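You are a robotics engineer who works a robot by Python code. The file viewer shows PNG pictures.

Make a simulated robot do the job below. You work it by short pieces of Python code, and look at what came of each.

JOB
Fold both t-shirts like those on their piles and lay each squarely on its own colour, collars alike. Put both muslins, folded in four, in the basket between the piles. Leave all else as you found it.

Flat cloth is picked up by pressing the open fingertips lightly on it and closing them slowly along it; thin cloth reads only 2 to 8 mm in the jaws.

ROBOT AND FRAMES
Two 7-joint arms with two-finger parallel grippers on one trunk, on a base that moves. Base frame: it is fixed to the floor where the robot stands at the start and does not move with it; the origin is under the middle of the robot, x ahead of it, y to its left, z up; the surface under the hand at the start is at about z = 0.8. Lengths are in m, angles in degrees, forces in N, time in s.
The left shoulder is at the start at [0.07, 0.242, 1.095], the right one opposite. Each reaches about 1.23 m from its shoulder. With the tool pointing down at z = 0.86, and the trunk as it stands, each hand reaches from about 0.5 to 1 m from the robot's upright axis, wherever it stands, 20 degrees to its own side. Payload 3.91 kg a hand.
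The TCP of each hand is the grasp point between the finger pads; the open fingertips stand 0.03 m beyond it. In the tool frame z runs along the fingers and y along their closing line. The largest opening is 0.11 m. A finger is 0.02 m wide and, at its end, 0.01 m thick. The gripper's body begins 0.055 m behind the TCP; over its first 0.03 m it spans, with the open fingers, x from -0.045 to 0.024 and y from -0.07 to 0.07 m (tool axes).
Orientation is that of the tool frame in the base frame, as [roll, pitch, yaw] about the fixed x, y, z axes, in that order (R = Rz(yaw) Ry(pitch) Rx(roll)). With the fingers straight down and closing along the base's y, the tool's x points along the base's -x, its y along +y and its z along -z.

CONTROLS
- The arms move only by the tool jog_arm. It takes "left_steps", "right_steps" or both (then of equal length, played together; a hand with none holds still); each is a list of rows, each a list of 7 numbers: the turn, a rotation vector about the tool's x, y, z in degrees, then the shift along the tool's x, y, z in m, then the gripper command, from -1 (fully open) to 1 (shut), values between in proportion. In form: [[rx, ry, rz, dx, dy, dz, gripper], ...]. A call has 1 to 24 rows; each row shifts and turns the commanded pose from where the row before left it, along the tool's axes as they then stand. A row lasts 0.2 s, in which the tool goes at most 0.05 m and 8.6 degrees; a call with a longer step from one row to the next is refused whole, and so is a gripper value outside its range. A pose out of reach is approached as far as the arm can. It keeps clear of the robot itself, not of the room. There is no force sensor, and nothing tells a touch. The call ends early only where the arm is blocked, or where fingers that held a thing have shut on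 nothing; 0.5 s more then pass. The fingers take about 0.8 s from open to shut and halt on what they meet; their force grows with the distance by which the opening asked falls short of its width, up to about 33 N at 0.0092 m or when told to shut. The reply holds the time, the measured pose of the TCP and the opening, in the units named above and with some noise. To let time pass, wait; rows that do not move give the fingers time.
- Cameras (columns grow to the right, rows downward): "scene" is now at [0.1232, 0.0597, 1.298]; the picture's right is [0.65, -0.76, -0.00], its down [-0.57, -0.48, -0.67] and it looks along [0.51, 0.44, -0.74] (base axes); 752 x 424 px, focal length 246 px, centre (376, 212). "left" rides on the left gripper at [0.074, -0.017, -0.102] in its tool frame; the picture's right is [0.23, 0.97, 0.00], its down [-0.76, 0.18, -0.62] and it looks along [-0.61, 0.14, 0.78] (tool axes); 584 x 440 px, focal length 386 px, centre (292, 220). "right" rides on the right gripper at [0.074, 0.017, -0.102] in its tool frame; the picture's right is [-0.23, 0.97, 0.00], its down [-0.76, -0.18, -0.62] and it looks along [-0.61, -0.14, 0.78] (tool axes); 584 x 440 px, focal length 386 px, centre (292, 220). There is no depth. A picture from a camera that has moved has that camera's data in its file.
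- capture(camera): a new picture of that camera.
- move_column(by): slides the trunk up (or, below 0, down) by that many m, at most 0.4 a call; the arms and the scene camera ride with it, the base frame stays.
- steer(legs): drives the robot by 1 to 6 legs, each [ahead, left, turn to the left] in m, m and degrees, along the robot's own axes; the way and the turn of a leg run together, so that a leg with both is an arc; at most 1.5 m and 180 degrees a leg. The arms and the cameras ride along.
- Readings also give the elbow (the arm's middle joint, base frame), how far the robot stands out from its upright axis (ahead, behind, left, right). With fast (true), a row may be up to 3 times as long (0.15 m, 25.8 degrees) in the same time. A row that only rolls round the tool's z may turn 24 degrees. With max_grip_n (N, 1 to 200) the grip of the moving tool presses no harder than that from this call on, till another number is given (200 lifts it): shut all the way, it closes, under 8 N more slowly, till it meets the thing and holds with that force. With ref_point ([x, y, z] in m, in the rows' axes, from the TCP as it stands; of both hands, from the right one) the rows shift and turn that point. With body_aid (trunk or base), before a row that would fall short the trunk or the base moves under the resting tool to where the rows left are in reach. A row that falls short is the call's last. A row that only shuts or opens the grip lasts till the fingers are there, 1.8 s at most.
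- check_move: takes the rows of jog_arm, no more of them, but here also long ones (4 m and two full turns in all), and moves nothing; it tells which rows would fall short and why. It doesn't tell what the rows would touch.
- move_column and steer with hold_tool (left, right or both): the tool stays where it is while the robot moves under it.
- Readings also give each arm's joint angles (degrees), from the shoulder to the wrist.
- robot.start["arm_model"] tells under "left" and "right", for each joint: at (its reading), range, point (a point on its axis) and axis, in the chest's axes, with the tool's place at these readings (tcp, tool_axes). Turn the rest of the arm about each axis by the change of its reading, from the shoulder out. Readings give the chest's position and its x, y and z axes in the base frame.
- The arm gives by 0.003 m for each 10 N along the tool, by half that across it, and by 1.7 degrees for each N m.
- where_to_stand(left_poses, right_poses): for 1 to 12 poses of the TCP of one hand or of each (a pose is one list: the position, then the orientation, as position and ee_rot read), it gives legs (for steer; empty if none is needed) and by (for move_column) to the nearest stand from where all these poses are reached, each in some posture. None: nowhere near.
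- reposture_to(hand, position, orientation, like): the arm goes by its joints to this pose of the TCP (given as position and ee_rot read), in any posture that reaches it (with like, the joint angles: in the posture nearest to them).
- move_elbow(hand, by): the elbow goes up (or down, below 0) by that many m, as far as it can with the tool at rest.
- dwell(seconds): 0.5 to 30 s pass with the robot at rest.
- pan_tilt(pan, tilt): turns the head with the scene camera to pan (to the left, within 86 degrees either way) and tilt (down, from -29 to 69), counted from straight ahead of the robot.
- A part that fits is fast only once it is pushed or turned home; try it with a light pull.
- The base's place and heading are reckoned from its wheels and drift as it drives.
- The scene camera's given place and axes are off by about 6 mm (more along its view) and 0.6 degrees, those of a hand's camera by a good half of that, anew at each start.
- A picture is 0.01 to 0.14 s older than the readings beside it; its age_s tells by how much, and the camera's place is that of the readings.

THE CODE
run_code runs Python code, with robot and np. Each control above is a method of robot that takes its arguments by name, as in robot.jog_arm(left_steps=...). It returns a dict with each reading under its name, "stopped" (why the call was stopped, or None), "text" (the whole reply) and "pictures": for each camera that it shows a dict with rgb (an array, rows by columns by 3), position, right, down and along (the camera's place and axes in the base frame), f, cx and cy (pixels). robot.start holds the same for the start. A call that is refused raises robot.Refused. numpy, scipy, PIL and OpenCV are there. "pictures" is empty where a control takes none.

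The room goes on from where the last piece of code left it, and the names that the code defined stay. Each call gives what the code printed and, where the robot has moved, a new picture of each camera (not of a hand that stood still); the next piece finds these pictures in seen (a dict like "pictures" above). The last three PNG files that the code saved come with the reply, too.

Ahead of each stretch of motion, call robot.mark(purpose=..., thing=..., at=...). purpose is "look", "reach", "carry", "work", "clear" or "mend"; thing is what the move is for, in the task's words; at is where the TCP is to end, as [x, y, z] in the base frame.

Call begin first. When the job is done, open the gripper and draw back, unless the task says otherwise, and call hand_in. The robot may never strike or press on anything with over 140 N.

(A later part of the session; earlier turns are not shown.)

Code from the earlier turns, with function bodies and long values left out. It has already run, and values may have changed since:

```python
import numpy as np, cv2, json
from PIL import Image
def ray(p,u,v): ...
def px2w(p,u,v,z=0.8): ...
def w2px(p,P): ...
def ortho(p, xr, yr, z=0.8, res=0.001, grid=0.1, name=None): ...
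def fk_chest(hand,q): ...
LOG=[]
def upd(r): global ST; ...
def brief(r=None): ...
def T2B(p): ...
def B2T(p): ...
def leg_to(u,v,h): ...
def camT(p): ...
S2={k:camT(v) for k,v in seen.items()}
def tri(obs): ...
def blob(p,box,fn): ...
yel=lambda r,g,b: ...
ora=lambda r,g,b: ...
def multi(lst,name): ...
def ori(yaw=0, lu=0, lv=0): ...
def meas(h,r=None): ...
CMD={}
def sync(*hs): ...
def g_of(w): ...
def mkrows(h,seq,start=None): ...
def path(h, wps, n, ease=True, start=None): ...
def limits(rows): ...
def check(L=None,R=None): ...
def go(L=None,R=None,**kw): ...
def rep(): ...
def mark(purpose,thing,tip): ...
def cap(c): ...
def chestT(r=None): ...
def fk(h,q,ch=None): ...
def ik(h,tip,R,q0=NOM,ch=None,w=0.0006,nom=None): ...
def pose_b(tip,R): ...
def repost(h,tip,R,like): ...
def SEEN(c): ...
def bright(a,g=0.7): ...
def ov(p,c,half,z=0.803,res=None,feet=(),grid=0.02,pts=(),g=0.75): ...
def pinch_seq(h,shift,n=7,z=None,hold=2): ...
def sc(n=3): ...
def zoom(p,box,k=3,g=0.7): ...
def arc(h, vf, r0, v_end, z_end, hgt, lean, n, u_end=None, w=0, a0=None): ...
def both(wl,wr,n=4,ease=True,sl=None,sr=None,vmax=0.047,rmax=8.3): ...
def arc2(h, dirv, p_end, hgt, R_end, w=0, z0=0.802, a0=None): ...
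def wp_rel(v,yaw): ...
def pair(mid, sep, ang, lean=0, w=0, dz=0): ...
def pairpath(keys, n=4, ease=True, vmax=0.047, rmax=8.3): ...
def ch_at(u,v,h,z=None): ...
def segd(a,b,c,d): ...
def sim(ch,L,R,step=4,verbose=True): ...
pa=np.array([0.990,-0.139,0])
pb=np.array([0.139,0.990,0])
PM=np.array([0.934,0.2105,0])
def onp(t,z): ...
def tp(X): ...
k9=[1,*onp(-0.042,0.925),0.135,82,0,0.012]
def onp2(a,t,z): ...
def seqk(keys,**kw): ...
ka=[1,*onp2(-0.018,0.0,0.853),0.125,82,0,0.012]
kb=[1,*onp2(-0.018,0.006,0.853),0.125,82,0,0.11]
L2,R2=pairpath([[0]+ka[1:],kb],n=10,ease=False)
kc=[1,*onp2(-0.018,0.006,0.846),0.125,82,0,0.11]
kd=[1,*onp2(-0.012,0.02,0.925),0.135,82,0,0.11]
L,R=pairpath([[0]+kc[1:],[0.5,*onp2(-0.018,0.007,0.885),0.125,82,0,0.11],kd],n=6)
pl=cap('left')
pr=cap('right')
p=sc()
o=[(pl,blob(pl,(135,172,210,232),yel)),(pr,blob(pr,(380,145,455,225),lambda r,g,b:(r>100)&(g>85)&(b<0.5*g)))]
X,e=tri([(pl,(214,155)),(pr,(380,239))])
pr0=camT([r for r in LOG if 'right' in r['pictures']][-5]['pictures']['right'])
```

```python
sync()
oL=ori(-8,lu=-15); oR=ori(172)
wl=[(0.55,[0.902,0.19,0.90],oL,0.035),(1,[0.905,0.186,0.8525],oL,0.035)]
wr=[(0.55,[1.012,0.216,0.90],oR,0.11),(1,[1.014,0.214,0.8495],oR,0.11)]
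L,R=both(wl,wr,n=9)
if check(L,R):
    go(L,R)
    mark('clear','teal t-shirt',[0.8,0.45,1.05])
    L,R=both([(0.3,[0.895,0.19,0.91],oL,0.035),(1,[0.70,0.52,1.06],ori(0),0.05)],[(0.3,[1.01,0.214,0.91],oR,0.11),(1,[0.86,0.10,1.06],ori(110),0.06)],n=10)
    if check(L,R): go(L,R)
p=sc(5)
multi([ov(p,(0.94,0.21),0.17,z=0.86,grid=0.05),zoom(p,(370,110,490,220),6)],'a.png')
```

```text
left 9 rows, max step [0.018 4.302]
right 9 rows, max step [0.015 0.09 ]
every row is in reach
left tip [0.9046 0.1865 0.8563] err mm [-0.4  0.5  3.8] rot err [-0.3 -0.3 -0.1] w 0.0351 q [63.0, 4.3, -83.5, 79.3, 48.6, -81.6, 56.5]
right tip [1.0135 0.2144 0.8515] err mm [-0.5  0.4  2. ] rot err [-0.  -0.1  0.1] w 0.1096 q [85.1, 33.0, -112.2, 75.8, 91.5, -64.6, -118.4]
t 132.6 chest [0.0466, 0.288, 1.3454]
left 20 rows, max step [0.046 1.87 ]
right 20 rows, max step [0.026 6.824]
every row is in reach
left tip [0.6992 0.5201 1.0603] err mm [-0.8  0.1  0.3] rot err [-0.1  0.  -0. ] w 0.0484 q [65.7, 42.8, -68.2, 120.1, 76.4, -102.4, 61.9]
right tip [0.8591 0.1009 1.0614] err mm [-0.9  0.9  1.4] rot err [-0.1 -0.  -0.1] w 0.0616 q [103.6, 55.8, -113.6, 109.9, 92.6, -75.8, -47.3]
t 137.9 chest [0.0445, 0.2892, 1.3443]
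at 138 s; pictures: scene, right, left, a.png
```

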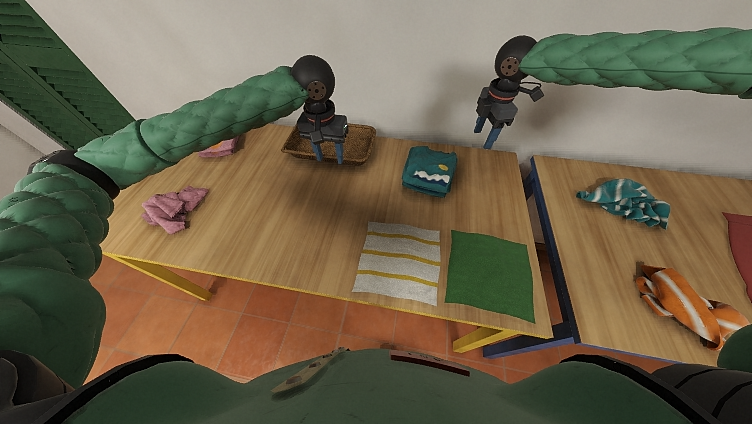

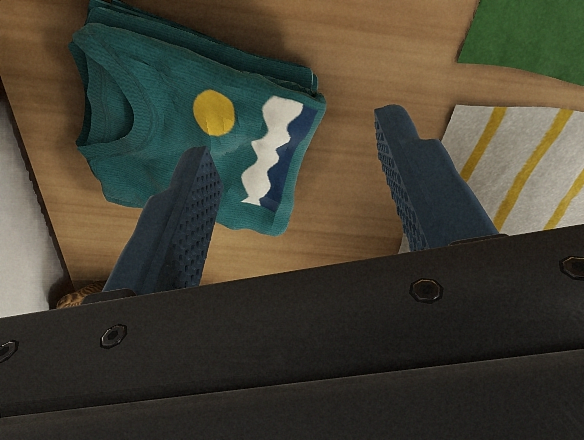

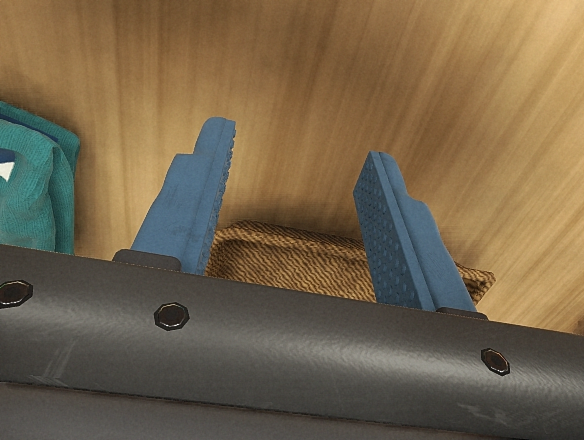

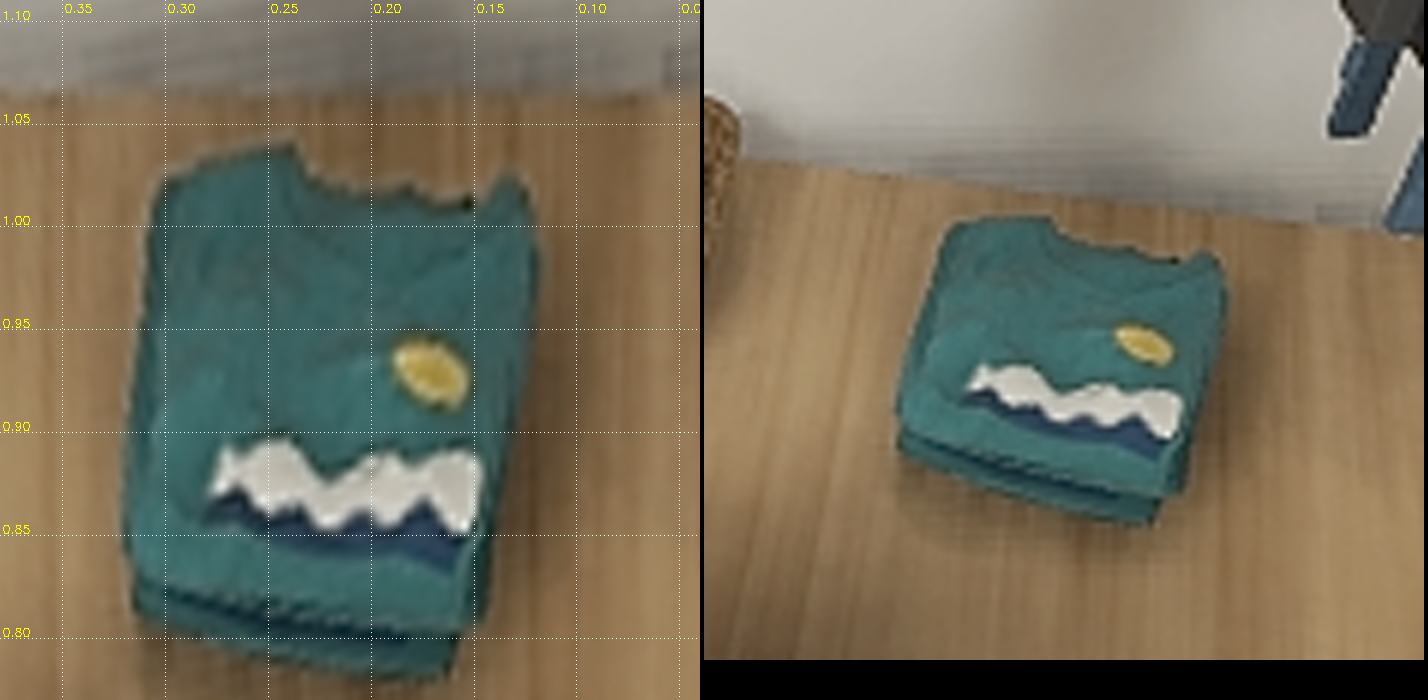

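```python
mark('reach','pink t-shirt',[0.52,1.16,0.98])
upd(robot.steer(legs=[leg_to(0.03,1.0,0)])); sync(); print(B2T([*ST['robot x, y, heading'][:2],0]),ST['robot x, y, heading'][2]-9.7)
P3=sc(5)
L,R=both([(1,[0.53,1.17,0.99],ori(-10,lu=0),0.11)],[(1,[0.62,0.90,0.98],ori(90),0.11)],n=8)
if check(L,R): go(L,R)
pl=cap('left'); pr=cap('right'); p=sc(5)
multi([ov(P3,(0.78,0.85),(0.42,0.62),z=0.80,grid=0.1,res=0.001)],'a.png')
multi([zoom(pl,(60,0,520,300),2),zoom(pr,(60,0,520,300),2)],'b.png')
```

```text
[0.0405 0.9931 0.    ] -0.5999999999999996
left 10 rows, max step [0.028 0.136]
right 10 rows, max step [0.043 1.363]
every row is in reach
left tip [0.5294 1.1716 0.9888] err mm [-0.6  1.6 -1.2] rot err [-0.3  0.2  0. ] w 0.11 q [54.9, 54.5, -70.9, 139.3, 69.0, -97.6, 70.3]
right tip [0.6203 0.9011 0.9785] err mm [ 0.3  1.1 -1.5] rot err [-0.2 -0.1  0.1] w 0.1076 q [96.0, 39.0, -114.4, 125.7, 80.9, -70.7, -3.2]
t 145.6 chest [-0.1175, 0.9913, 1.3436]
at 146 s; pictures: scene, right, left, a.png, b.png
```

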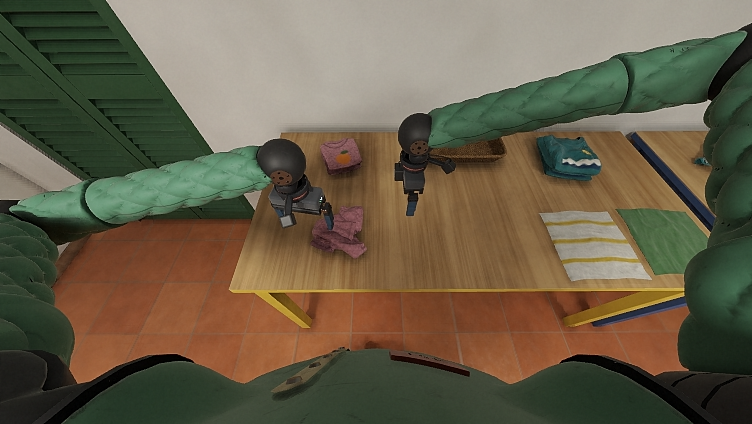

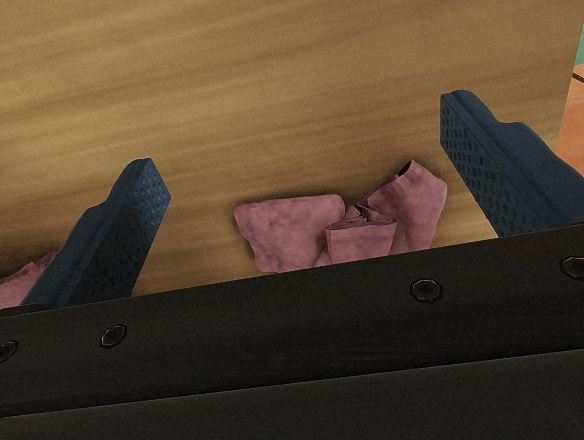

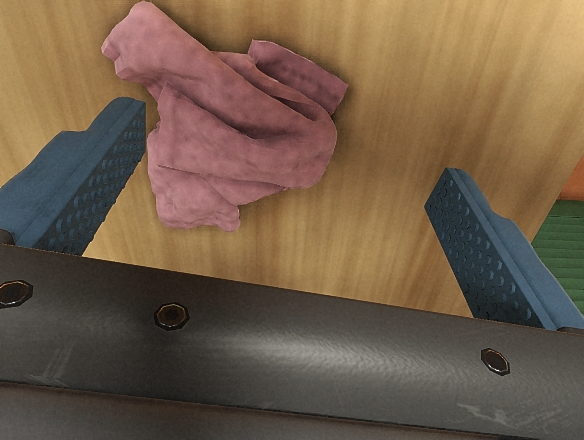

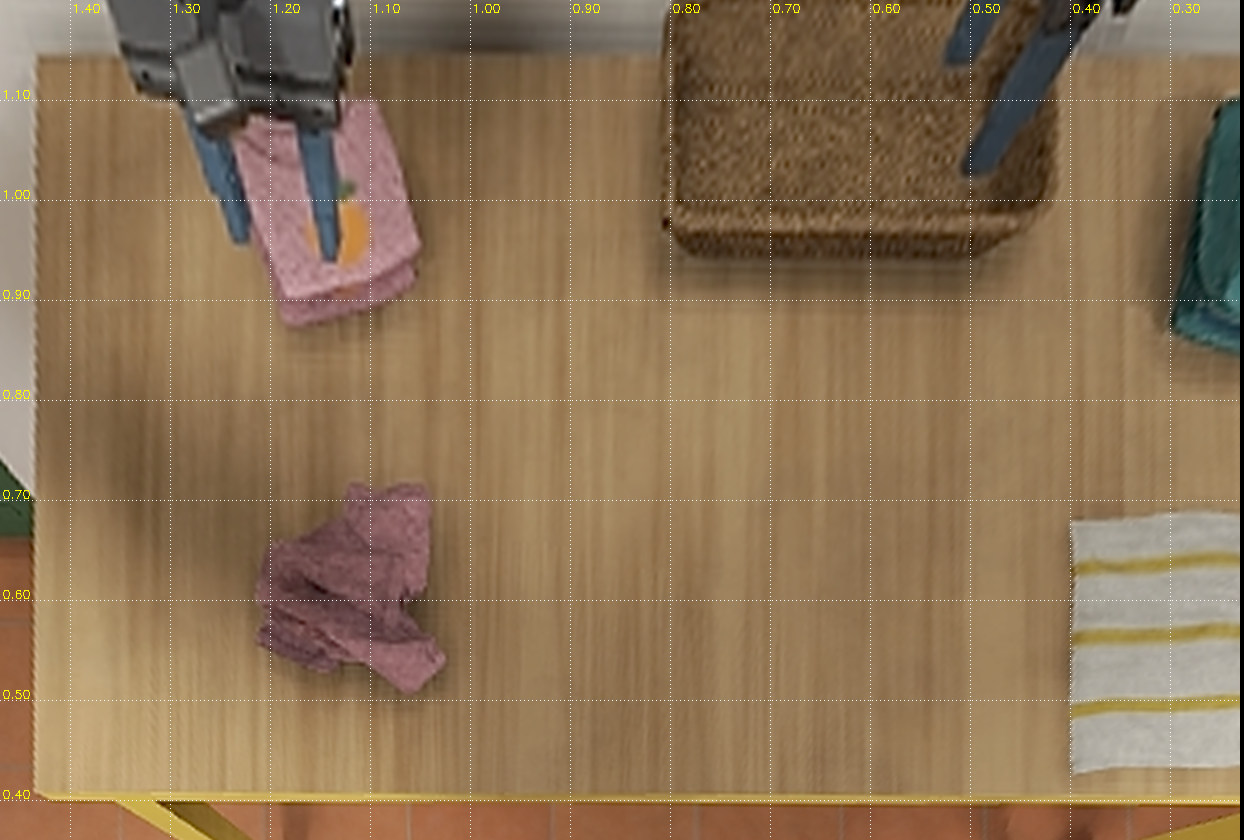

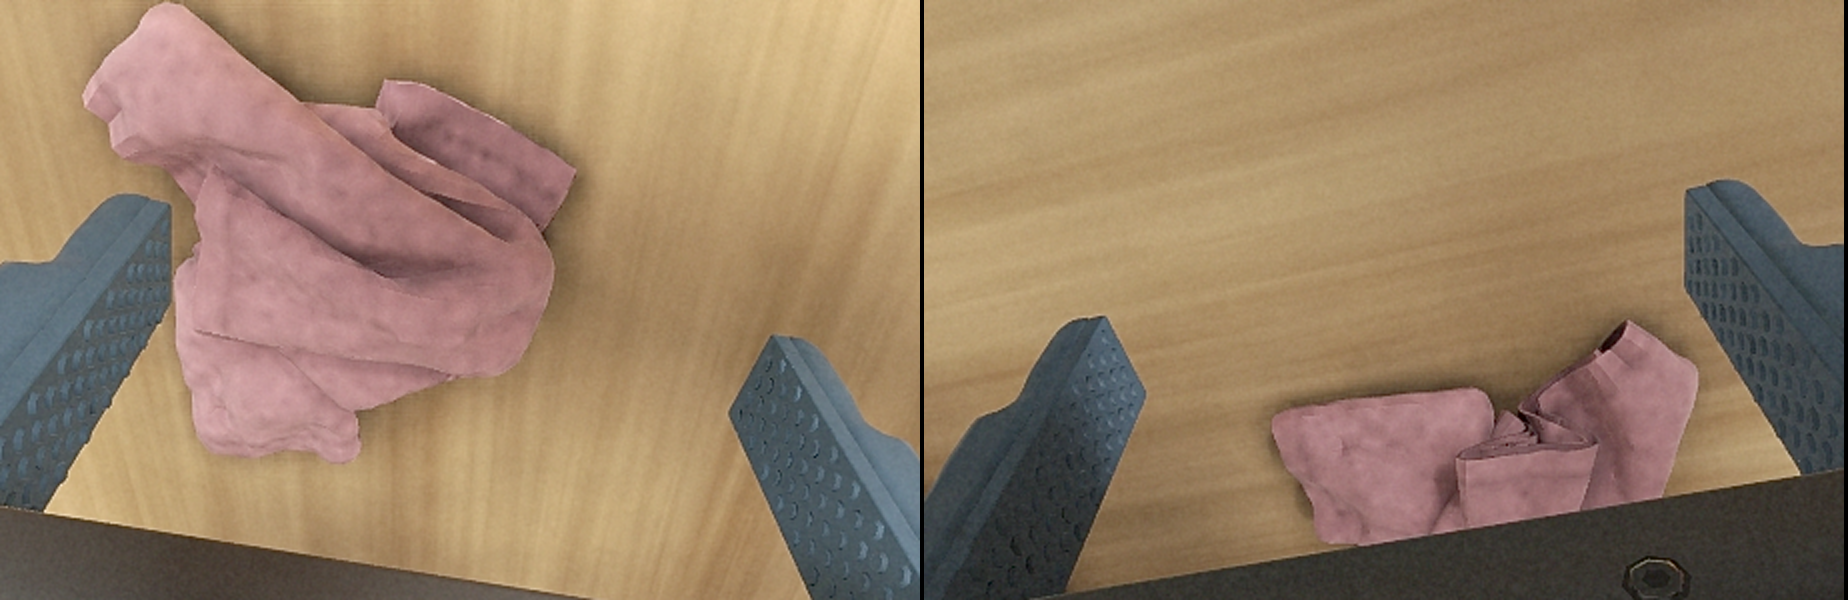

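```python
def avg(c,n=5):
    ps=[cap(c) for _ in range(n)]; q=dict(ps[-1]); q['rgb']=np.mean([x['rgb'] for x in ps],0).round().astype(np.uint8); return q
def enh(a,clip=3.0,t=4):
    lab=cv2.cvtColor(a,cv2.COLOR_RGB2LAB); lab[...,0]=cv2.createCLAHE(clip,(t,t)).apply(lab[...,0]); return cv2.cvtColor(lab,cv2.COLOR_LAB2RGB)
pl=avg('left'); pr=avg('right'); PL1,PR1=pl,pr
multi([enh(zoom(pl,(90,0,360,245),4.5,1))],'a.png')
multi([enh(zoom(pr,(220,145,460,285),6,1))],'b.png')
multi([enh(ov(pl,(0.61,1.12),0.13,z=0.83,res=0.00033,g=1)),enh(zoom(S2['left'],(90,0,260,125),5,1))],'c.png')
```

```text
at 146 s; pictures: a.png, b.png, c.png
```

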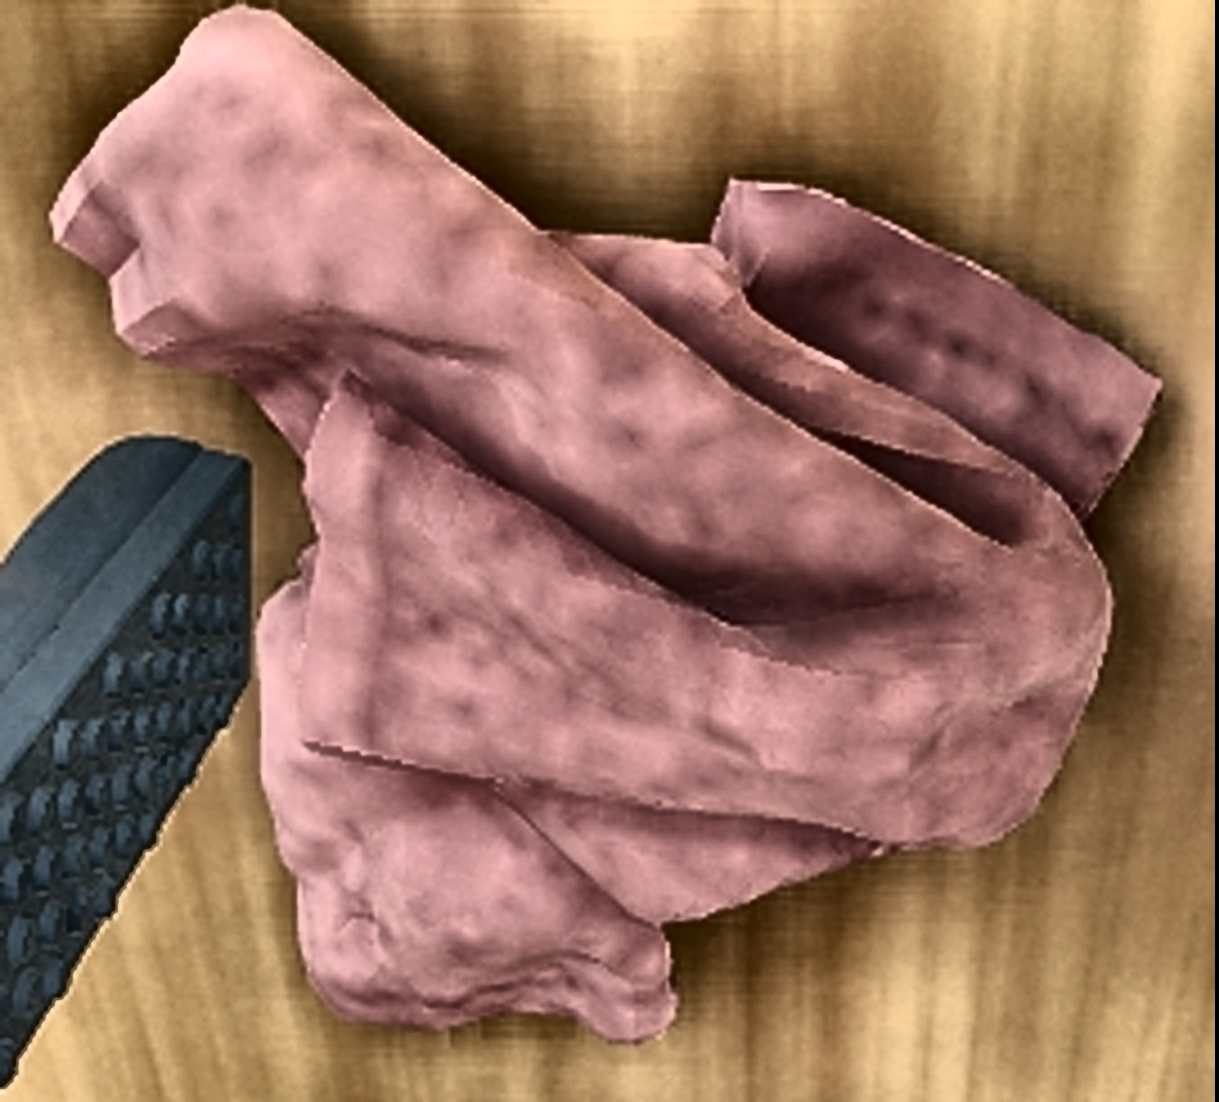

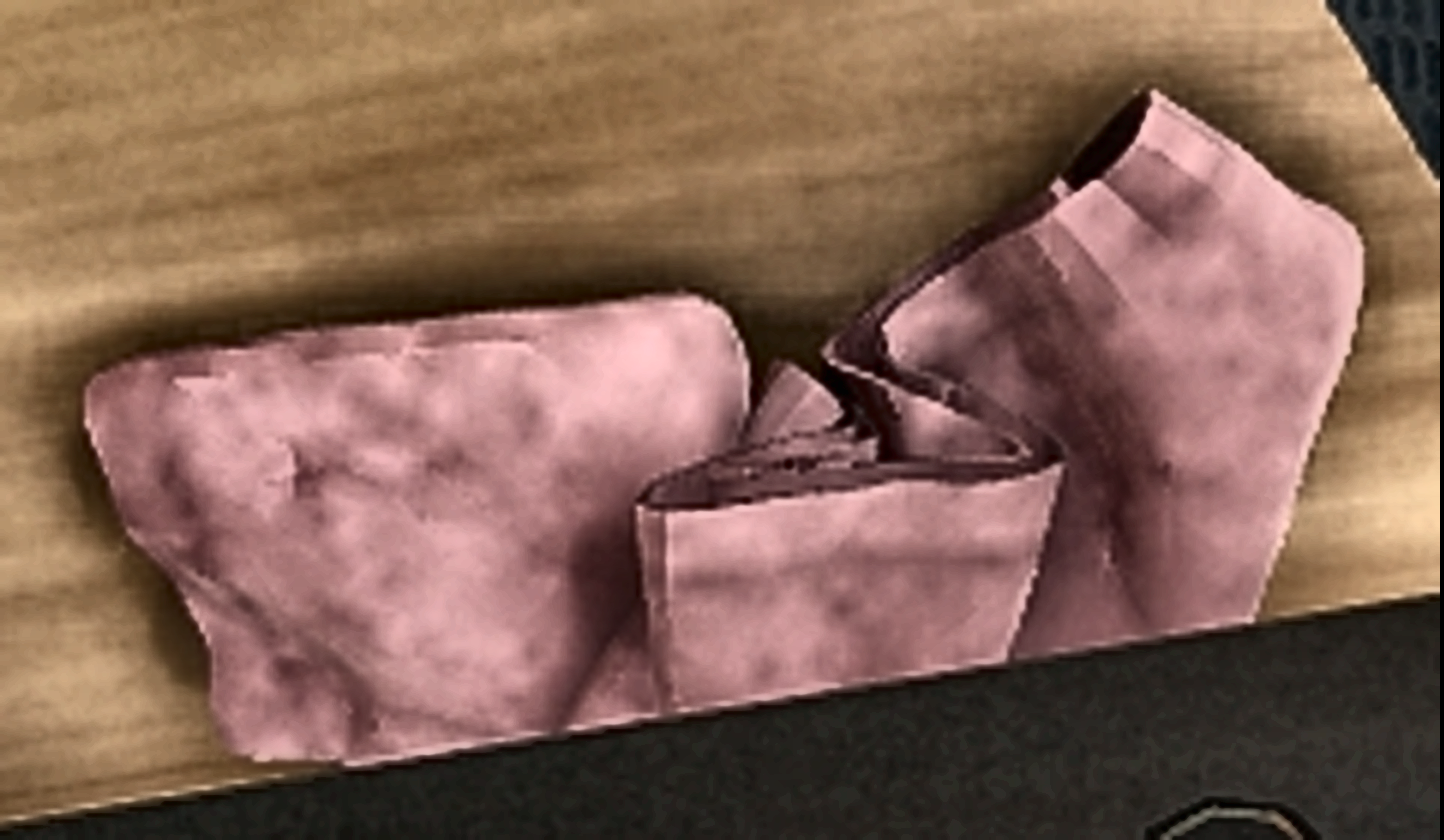

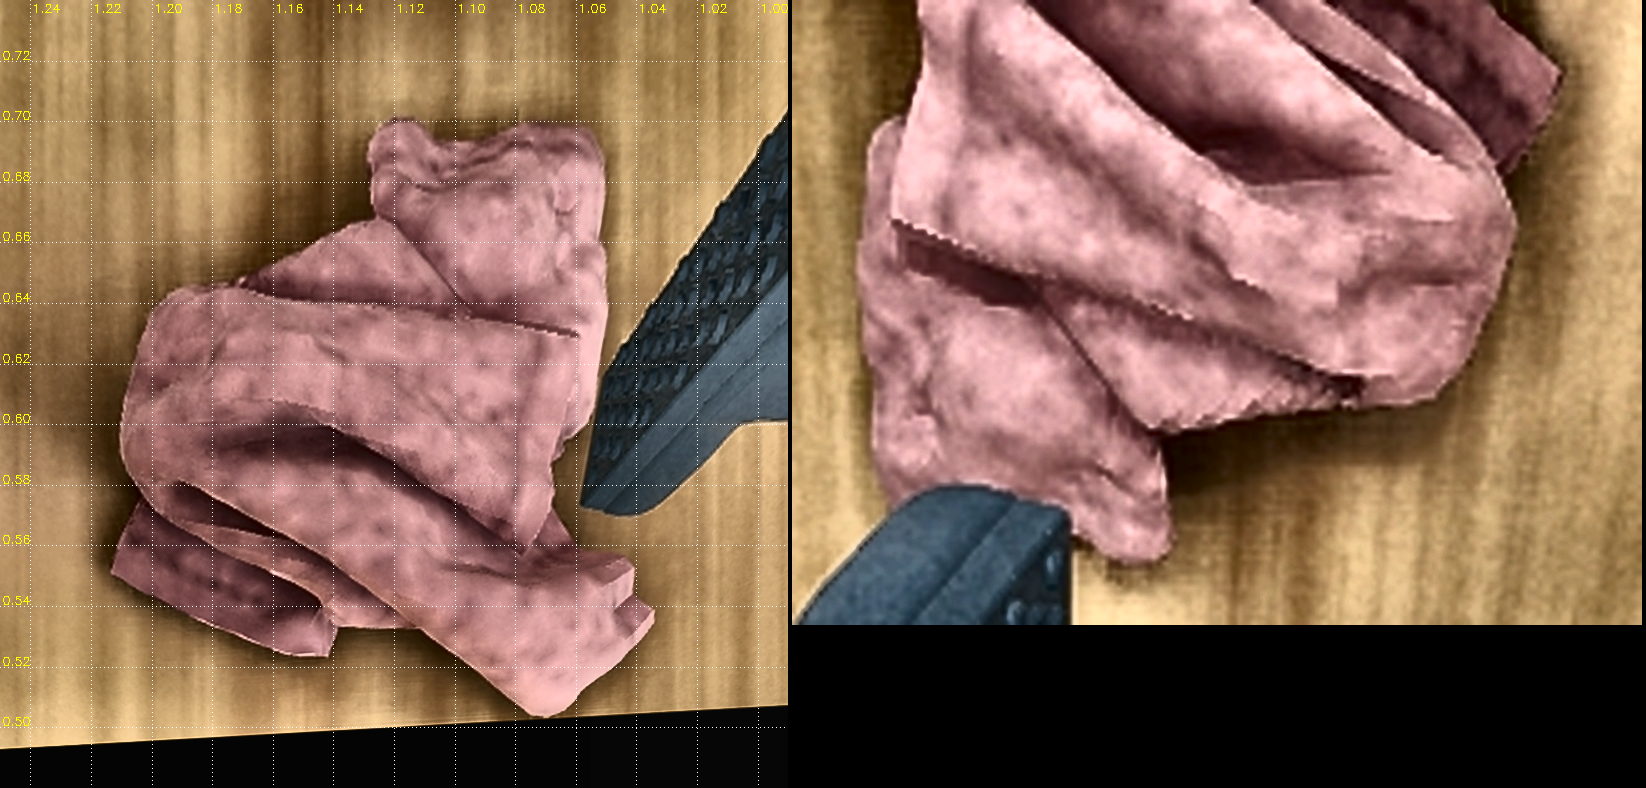

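```python
mark('reach','pink t-shirt: hem',[0.6,1.05,0.86])
L,R=both(None,[(1,[0.585,1.00,0.885],ori(90,lv=-12),0.09)],n=7)
if check(L,R): go(L,R)
pr=avg('right'); PR2=pr
multi([enh(zoom(pr,(100,40,500,300),3.6,1))],'b.png')
```

```text
right 7 rows, max step [0.03  2.626]
every row is in reach
left tip [0.5294 1.1717 0.9888] err mm [-0.6  1.7 -1.2] rot err [-0.3  0.2  0. ] w 0.11 q [55.4, 54.6, -71.7, 139.2, 68.9, -97.2, 70.5]
right tip [0.586  1.0005 0.8826] err mm [ 1.   0.5 -2.4] rot err [-0.2 -0.   0.1] w 0.0917 q [84.1, 32.5, -113.9, 122.7, 68.7, -58.6, 4.7]
t 147.4 chest [-0.1174, 0.992, 1.3456]
at 147 s; pictures: scene, right, b.png
```

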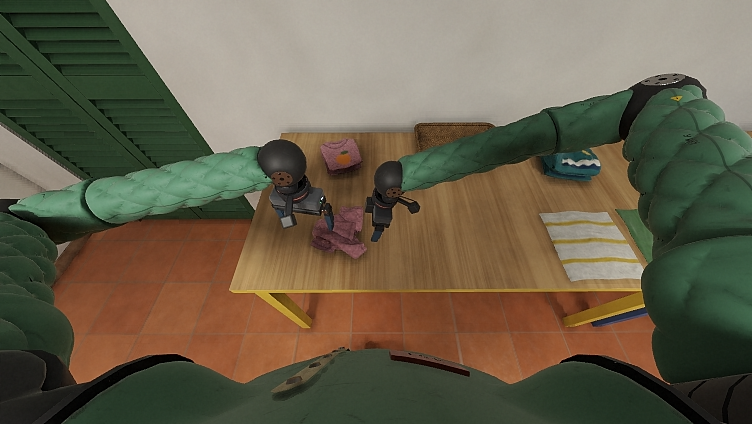

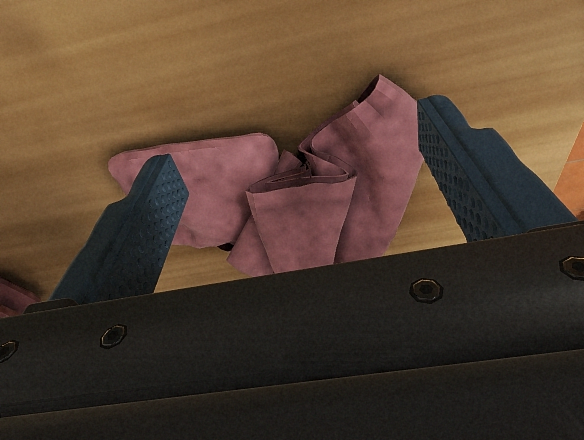

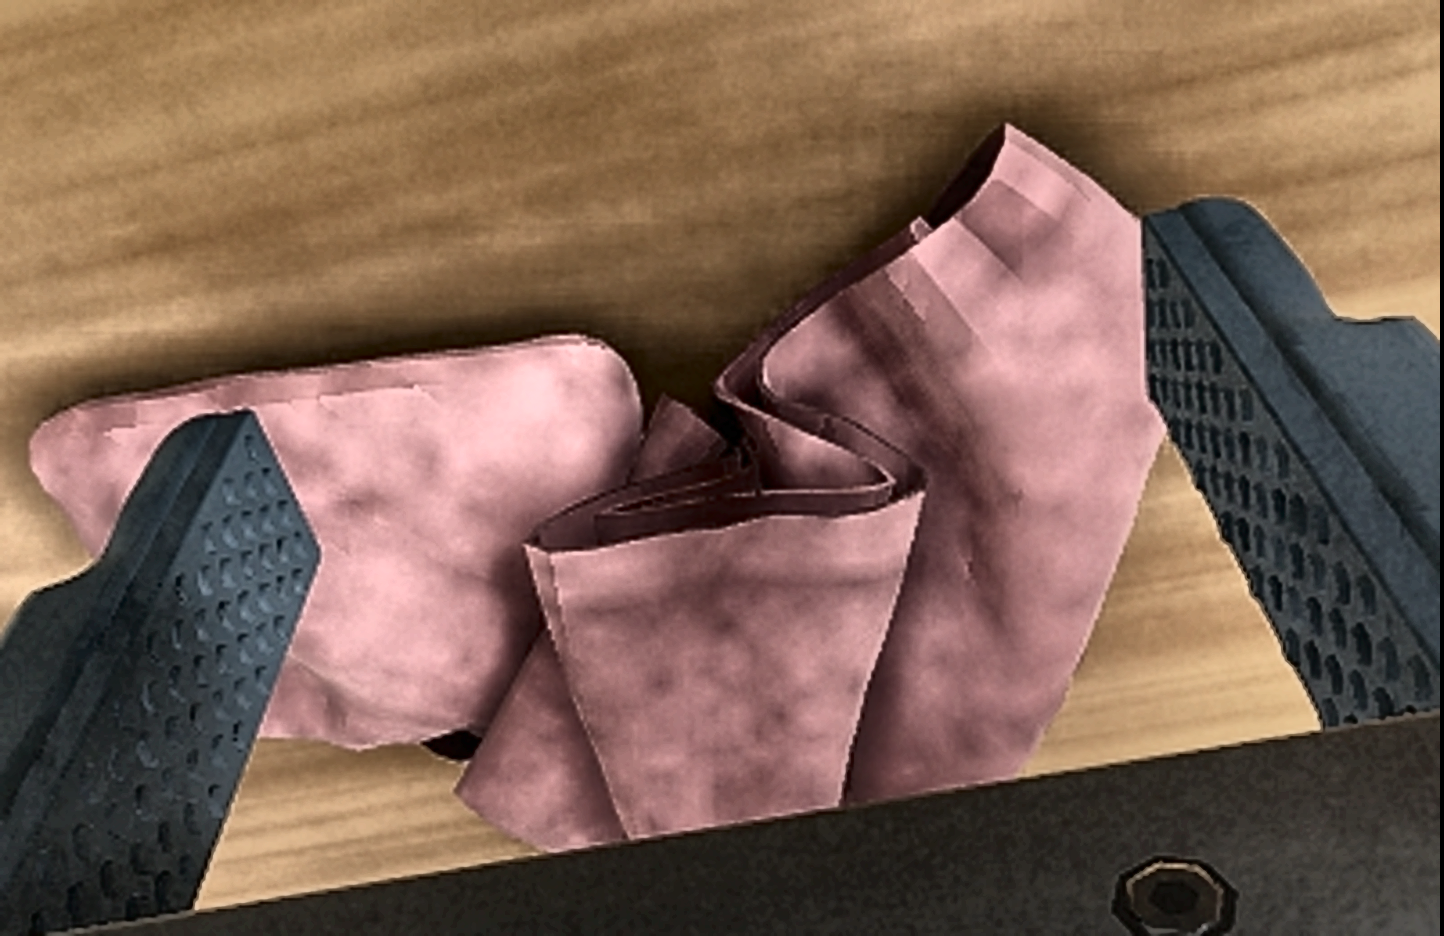

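```python
for n,o in dict(A=[(PR2,(379.7,75.2)),(PR1,(412.5,160.5)),(PL1,(102,48.3))],B=[(PR2,(285.2,150.8)),(PR1,(351.3,205.8))],
  C=[(PR2,(246.9,191.9)),(PR1,(326.8,229.7)),(PL1,(158.5,166))],D=[(PR2,(357.2,177.4)),(PR1,(397.5,222.5)),(PL1,(167.5,83))],
  Zlow=[(PR2,(299.5,148.5)),(PR1,(358,204))],under=[(PR2,(311.5,177.5)),(PR1,(366.8,222))],kink=[(PR2,(355.8,101.3)),(PR1,(397,175.8))],
  blobcorner=[(PR2,(108.5,164)),(PR1,(234.5,212))],blobnear=[(PR2,(263,133.5)),(PR1,(335,194.5))],tipfar=[(PR2,(226.8,260.3)),(PL1,(239,205.5))]).items():
    X,e=tri(o); print(n,X,e)
```

```text
A [0.5388 1.0216 0.8038] [array([-2.4,  2.1]), array([-2.8,  1.4]), array([-3.4, -5.7])]
B [0.5971 1.0477 0.8176] [array([0.3, 0.6]), array([-0.2, -0.4])]
C [0.6253 1.0606 0.8326] [array([-0.9,  1.1]), array([-2. ,  1.4]), array([-1.3, -3.6])]
D [0.5582 1.0753 0.8226] [array([-0.7, -0.2]), array([-1.5,  1.4]), array([-1.3, -2.8])]
Zlow [0.5899 1.0565 0.8064] [array([-0.4, -0.6]), array([0.2, 0.3])]
under [0.5852 1.0635 0.8269] [array([-0.4, -0.4]), array([0.2, 0.2])]
kink [0.5526 1.027  0.8137] [array([0.1, 0.2]), array([-0.1, -0.2])]
blobcorner [0.7101 1.0384 0.806 ] [array([0.1, 0.3]), array([-0.1, -0.3])]
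blobnear [0.6102 1.0451 0.7992] [array([-0.1, -0.2]), array([0. , 0.1])]
tipfar [0.6645 1.1288 0.8316] [array([-2.6,  2.2]), array([-0.1, -2.7])]
at 147 s; pictures: none, as the robot has not moved
```

```python
sync()
mark('reach','pink t-shirt: free hem corner',[0.538,1.038,0.80])
L,R=both([(0.5,[0.56,1.30,1.0],ori(-50,lv=30),0.09),(1,[0.60,1.32,1.0],ori(-90,lv=65),0.07)],[(1,[0.537,1.036,0.862],ori(0,lv=-7),0.042)],n=8)
if check(L,R): go(L,R)
pr=avg('right',3)
multi([ov(pr,(0.57,1.06),0.09,z=0.81,feet=[(*CMD['right'],0.042)]),enh(zoom(pr,(100,0,500,300),2.3,1))],'b.png')
```

```text
left 20 rows, max step [0.02  8.117]
right 20 rows, max step [0.005 6.95 ]
every row is in reach
left tip [0.6006 1.3193 1.0005] err mm [ 0.6 -0.7  0.5] rot err [ 0.1 -0.3  0. ] w 0.0698 q [36.4, 82.0, -61.3, 117.2, 144.4, -49.2, -94.0]
right tip [0.5366 1.0362 0.8623] err mm [-0.4  0.2  0.3] rot err [ 0.2  0.1 -0.1] w 0.0425 q [70.3, 29.6, -102.7, 123.9, 61.6, -74.5, 98.1]
t 152.0 chest [-0.1194, 0.9943, 1.3444]
at 152 s; pictures: scene, right, left, b.png
```

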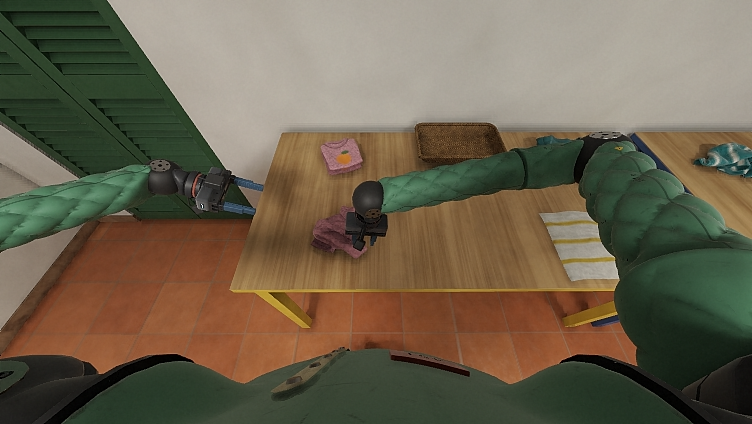

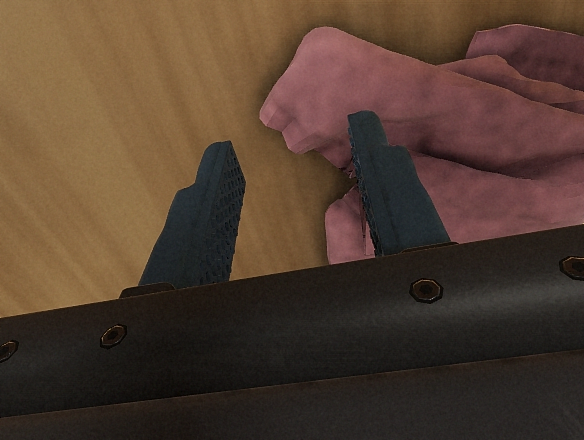

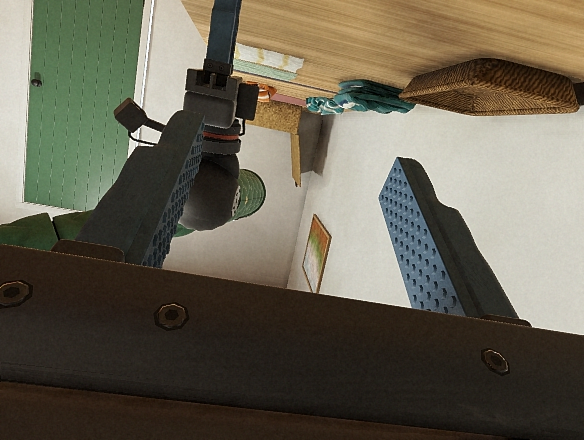

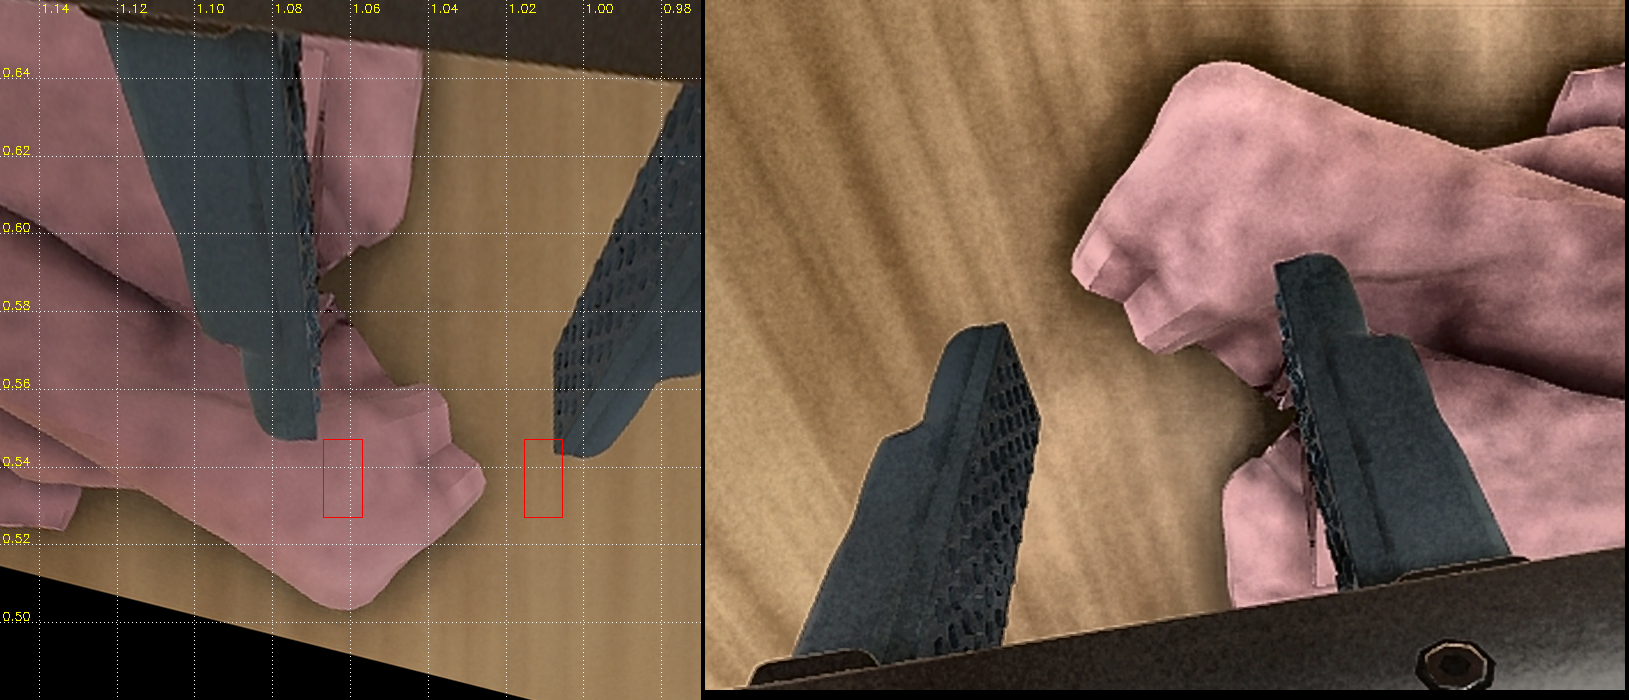

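```python
sync('right')
L,R=both(None,[(0.55,[0.536,1.041,0.825],ori(0,lv=-7),0.042),(1,[0.536,1.041,0.8025],ori(0,lv=-7),0.042)],n=6); go(L,R)
mark('work','pink t-shirt: lift it by the hem corner to let it hang open',[0.6,0.98,1.24])
p0=CMD['right'][0]
R=path('right',[(1,p0+[0,0.016,0.0005],ori(0,lv=-12),0)],8,ease=False); R+=[R[-1]]
R+=path('right',[(1,[0.536,1.05,0.88],ori(0,lv=-15),0)],6,start=R[-1])
go(None,R)
pr=avg('right',3); p=sc()
multi([zoom(p,(290,170,420,280),6),enh(zoom(pr,(150,0,584,300),2.2,1))],'b.png')
```

```text
left tip [0.6005 1.3195 1.0004] err mm [ 0.5 -0.5  0.4] rot err [ 0.2 -0.3  0. ] w 0.0698 q [36.4, 82.0, -61.3, 117.2, 144.3, -49.2, -93.9]
right tip [0.5363 1.0408 0.8039] err mm [ 0.3 -0.2  1.4] rot err [-0.  -0.3 -0.1] w 0.0425 q [66.8, 28.3, -105.2, 119.8, 57.0, -71.8, 97.4]
t 153.5 chest [-0.1196, 0.9944, 1.3443]
left tip [0.6005 1.3194 1.0003] err mm [ 0.5 -0.6  0.3] rot err [ 0.2 -0.3 -0.1] w 0.0698 q [36.4, 82.0, -61.3, 117.2, 144.4, -49.3, -93.9]
right tip [0.5357 1.05   0.8803] err mm [-0.3 -0.   0.3] rot err [-0.3 -0.1 -0. ] w 0.0031 q [69.2, 31.7, -100.3, 125.7, 60.7, -69.1, 97.1]
t 157.1 chest [-0.1195, 0.9941, 1.3439]
at 157 s; pictures: scene, right, b.png
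```

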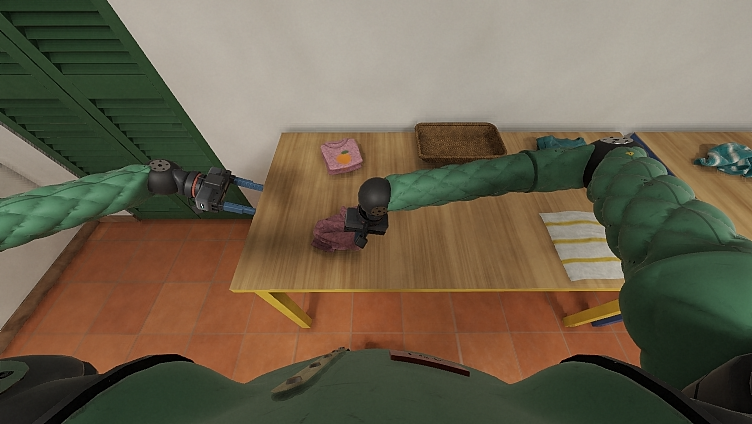

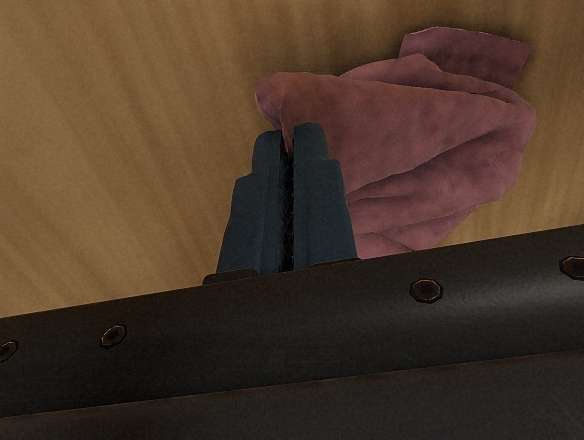

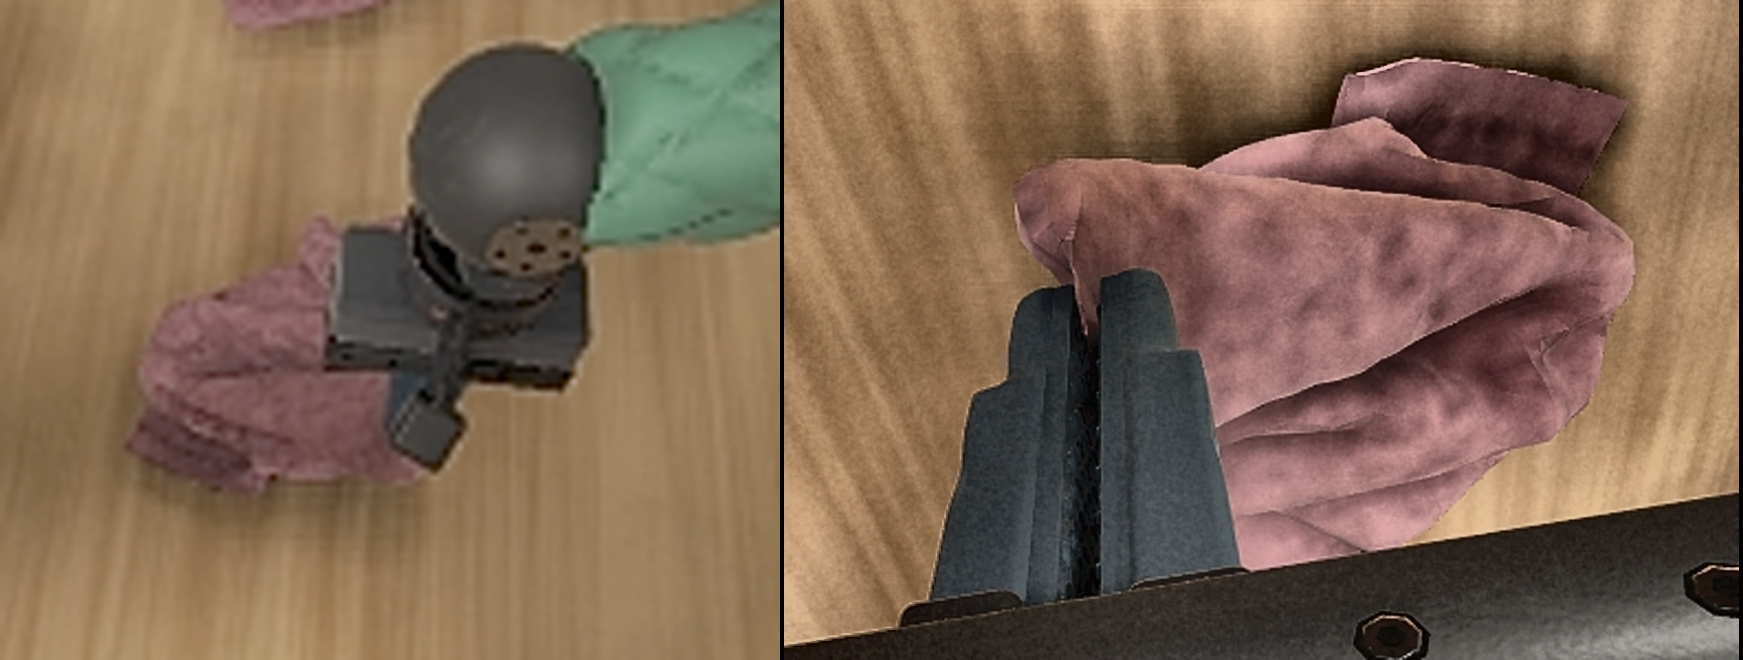

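```python
L,R=both(None,[(0.45,[0.57,1.06,1.07],ori(0,lv=-38),0),(1,[0.63,1.03,1.27],ori(0,lv=-62),0)],n=12,vmax=0.045)
if check(L,R): go(L,R)
upd(robot.dwell(seconds=0.5))
p=sc(); pl=avg('left',3)
multi([enh(zoom(p,(270,40,450,260),4.5,0.8),2),enh(cv2.rotate(zoom(pl,(80,0,480,300),2.4,0.8),cv2.ROTATE_180),2)],'b.png')
```

```text
right 14 rows, max step [0.043 5.218]
every row is in reach
left tip [0.6006 1.3193 1.0003] err mm [ 0.6 -0.7  0.3] rot err [ 0.2 -0.3 -0.1] w 0.0698 q [36.3, 82.1, -61.2, 117.1, 144.6, -49.4, -94.1]
right tip [0.6295 1.0303 1.2705] err mm [-0.5  0.3  0.5] rot err [-0.2  0.  -0.1] w 0.0027 q [74.9, 48.3, -68.3, 128.6, 103.8, -43.9, 72.7]
t 160.5 chest [-0.1193, 0.9925, 1.344]
at 163 s; pictures: scene, right, b.png
```

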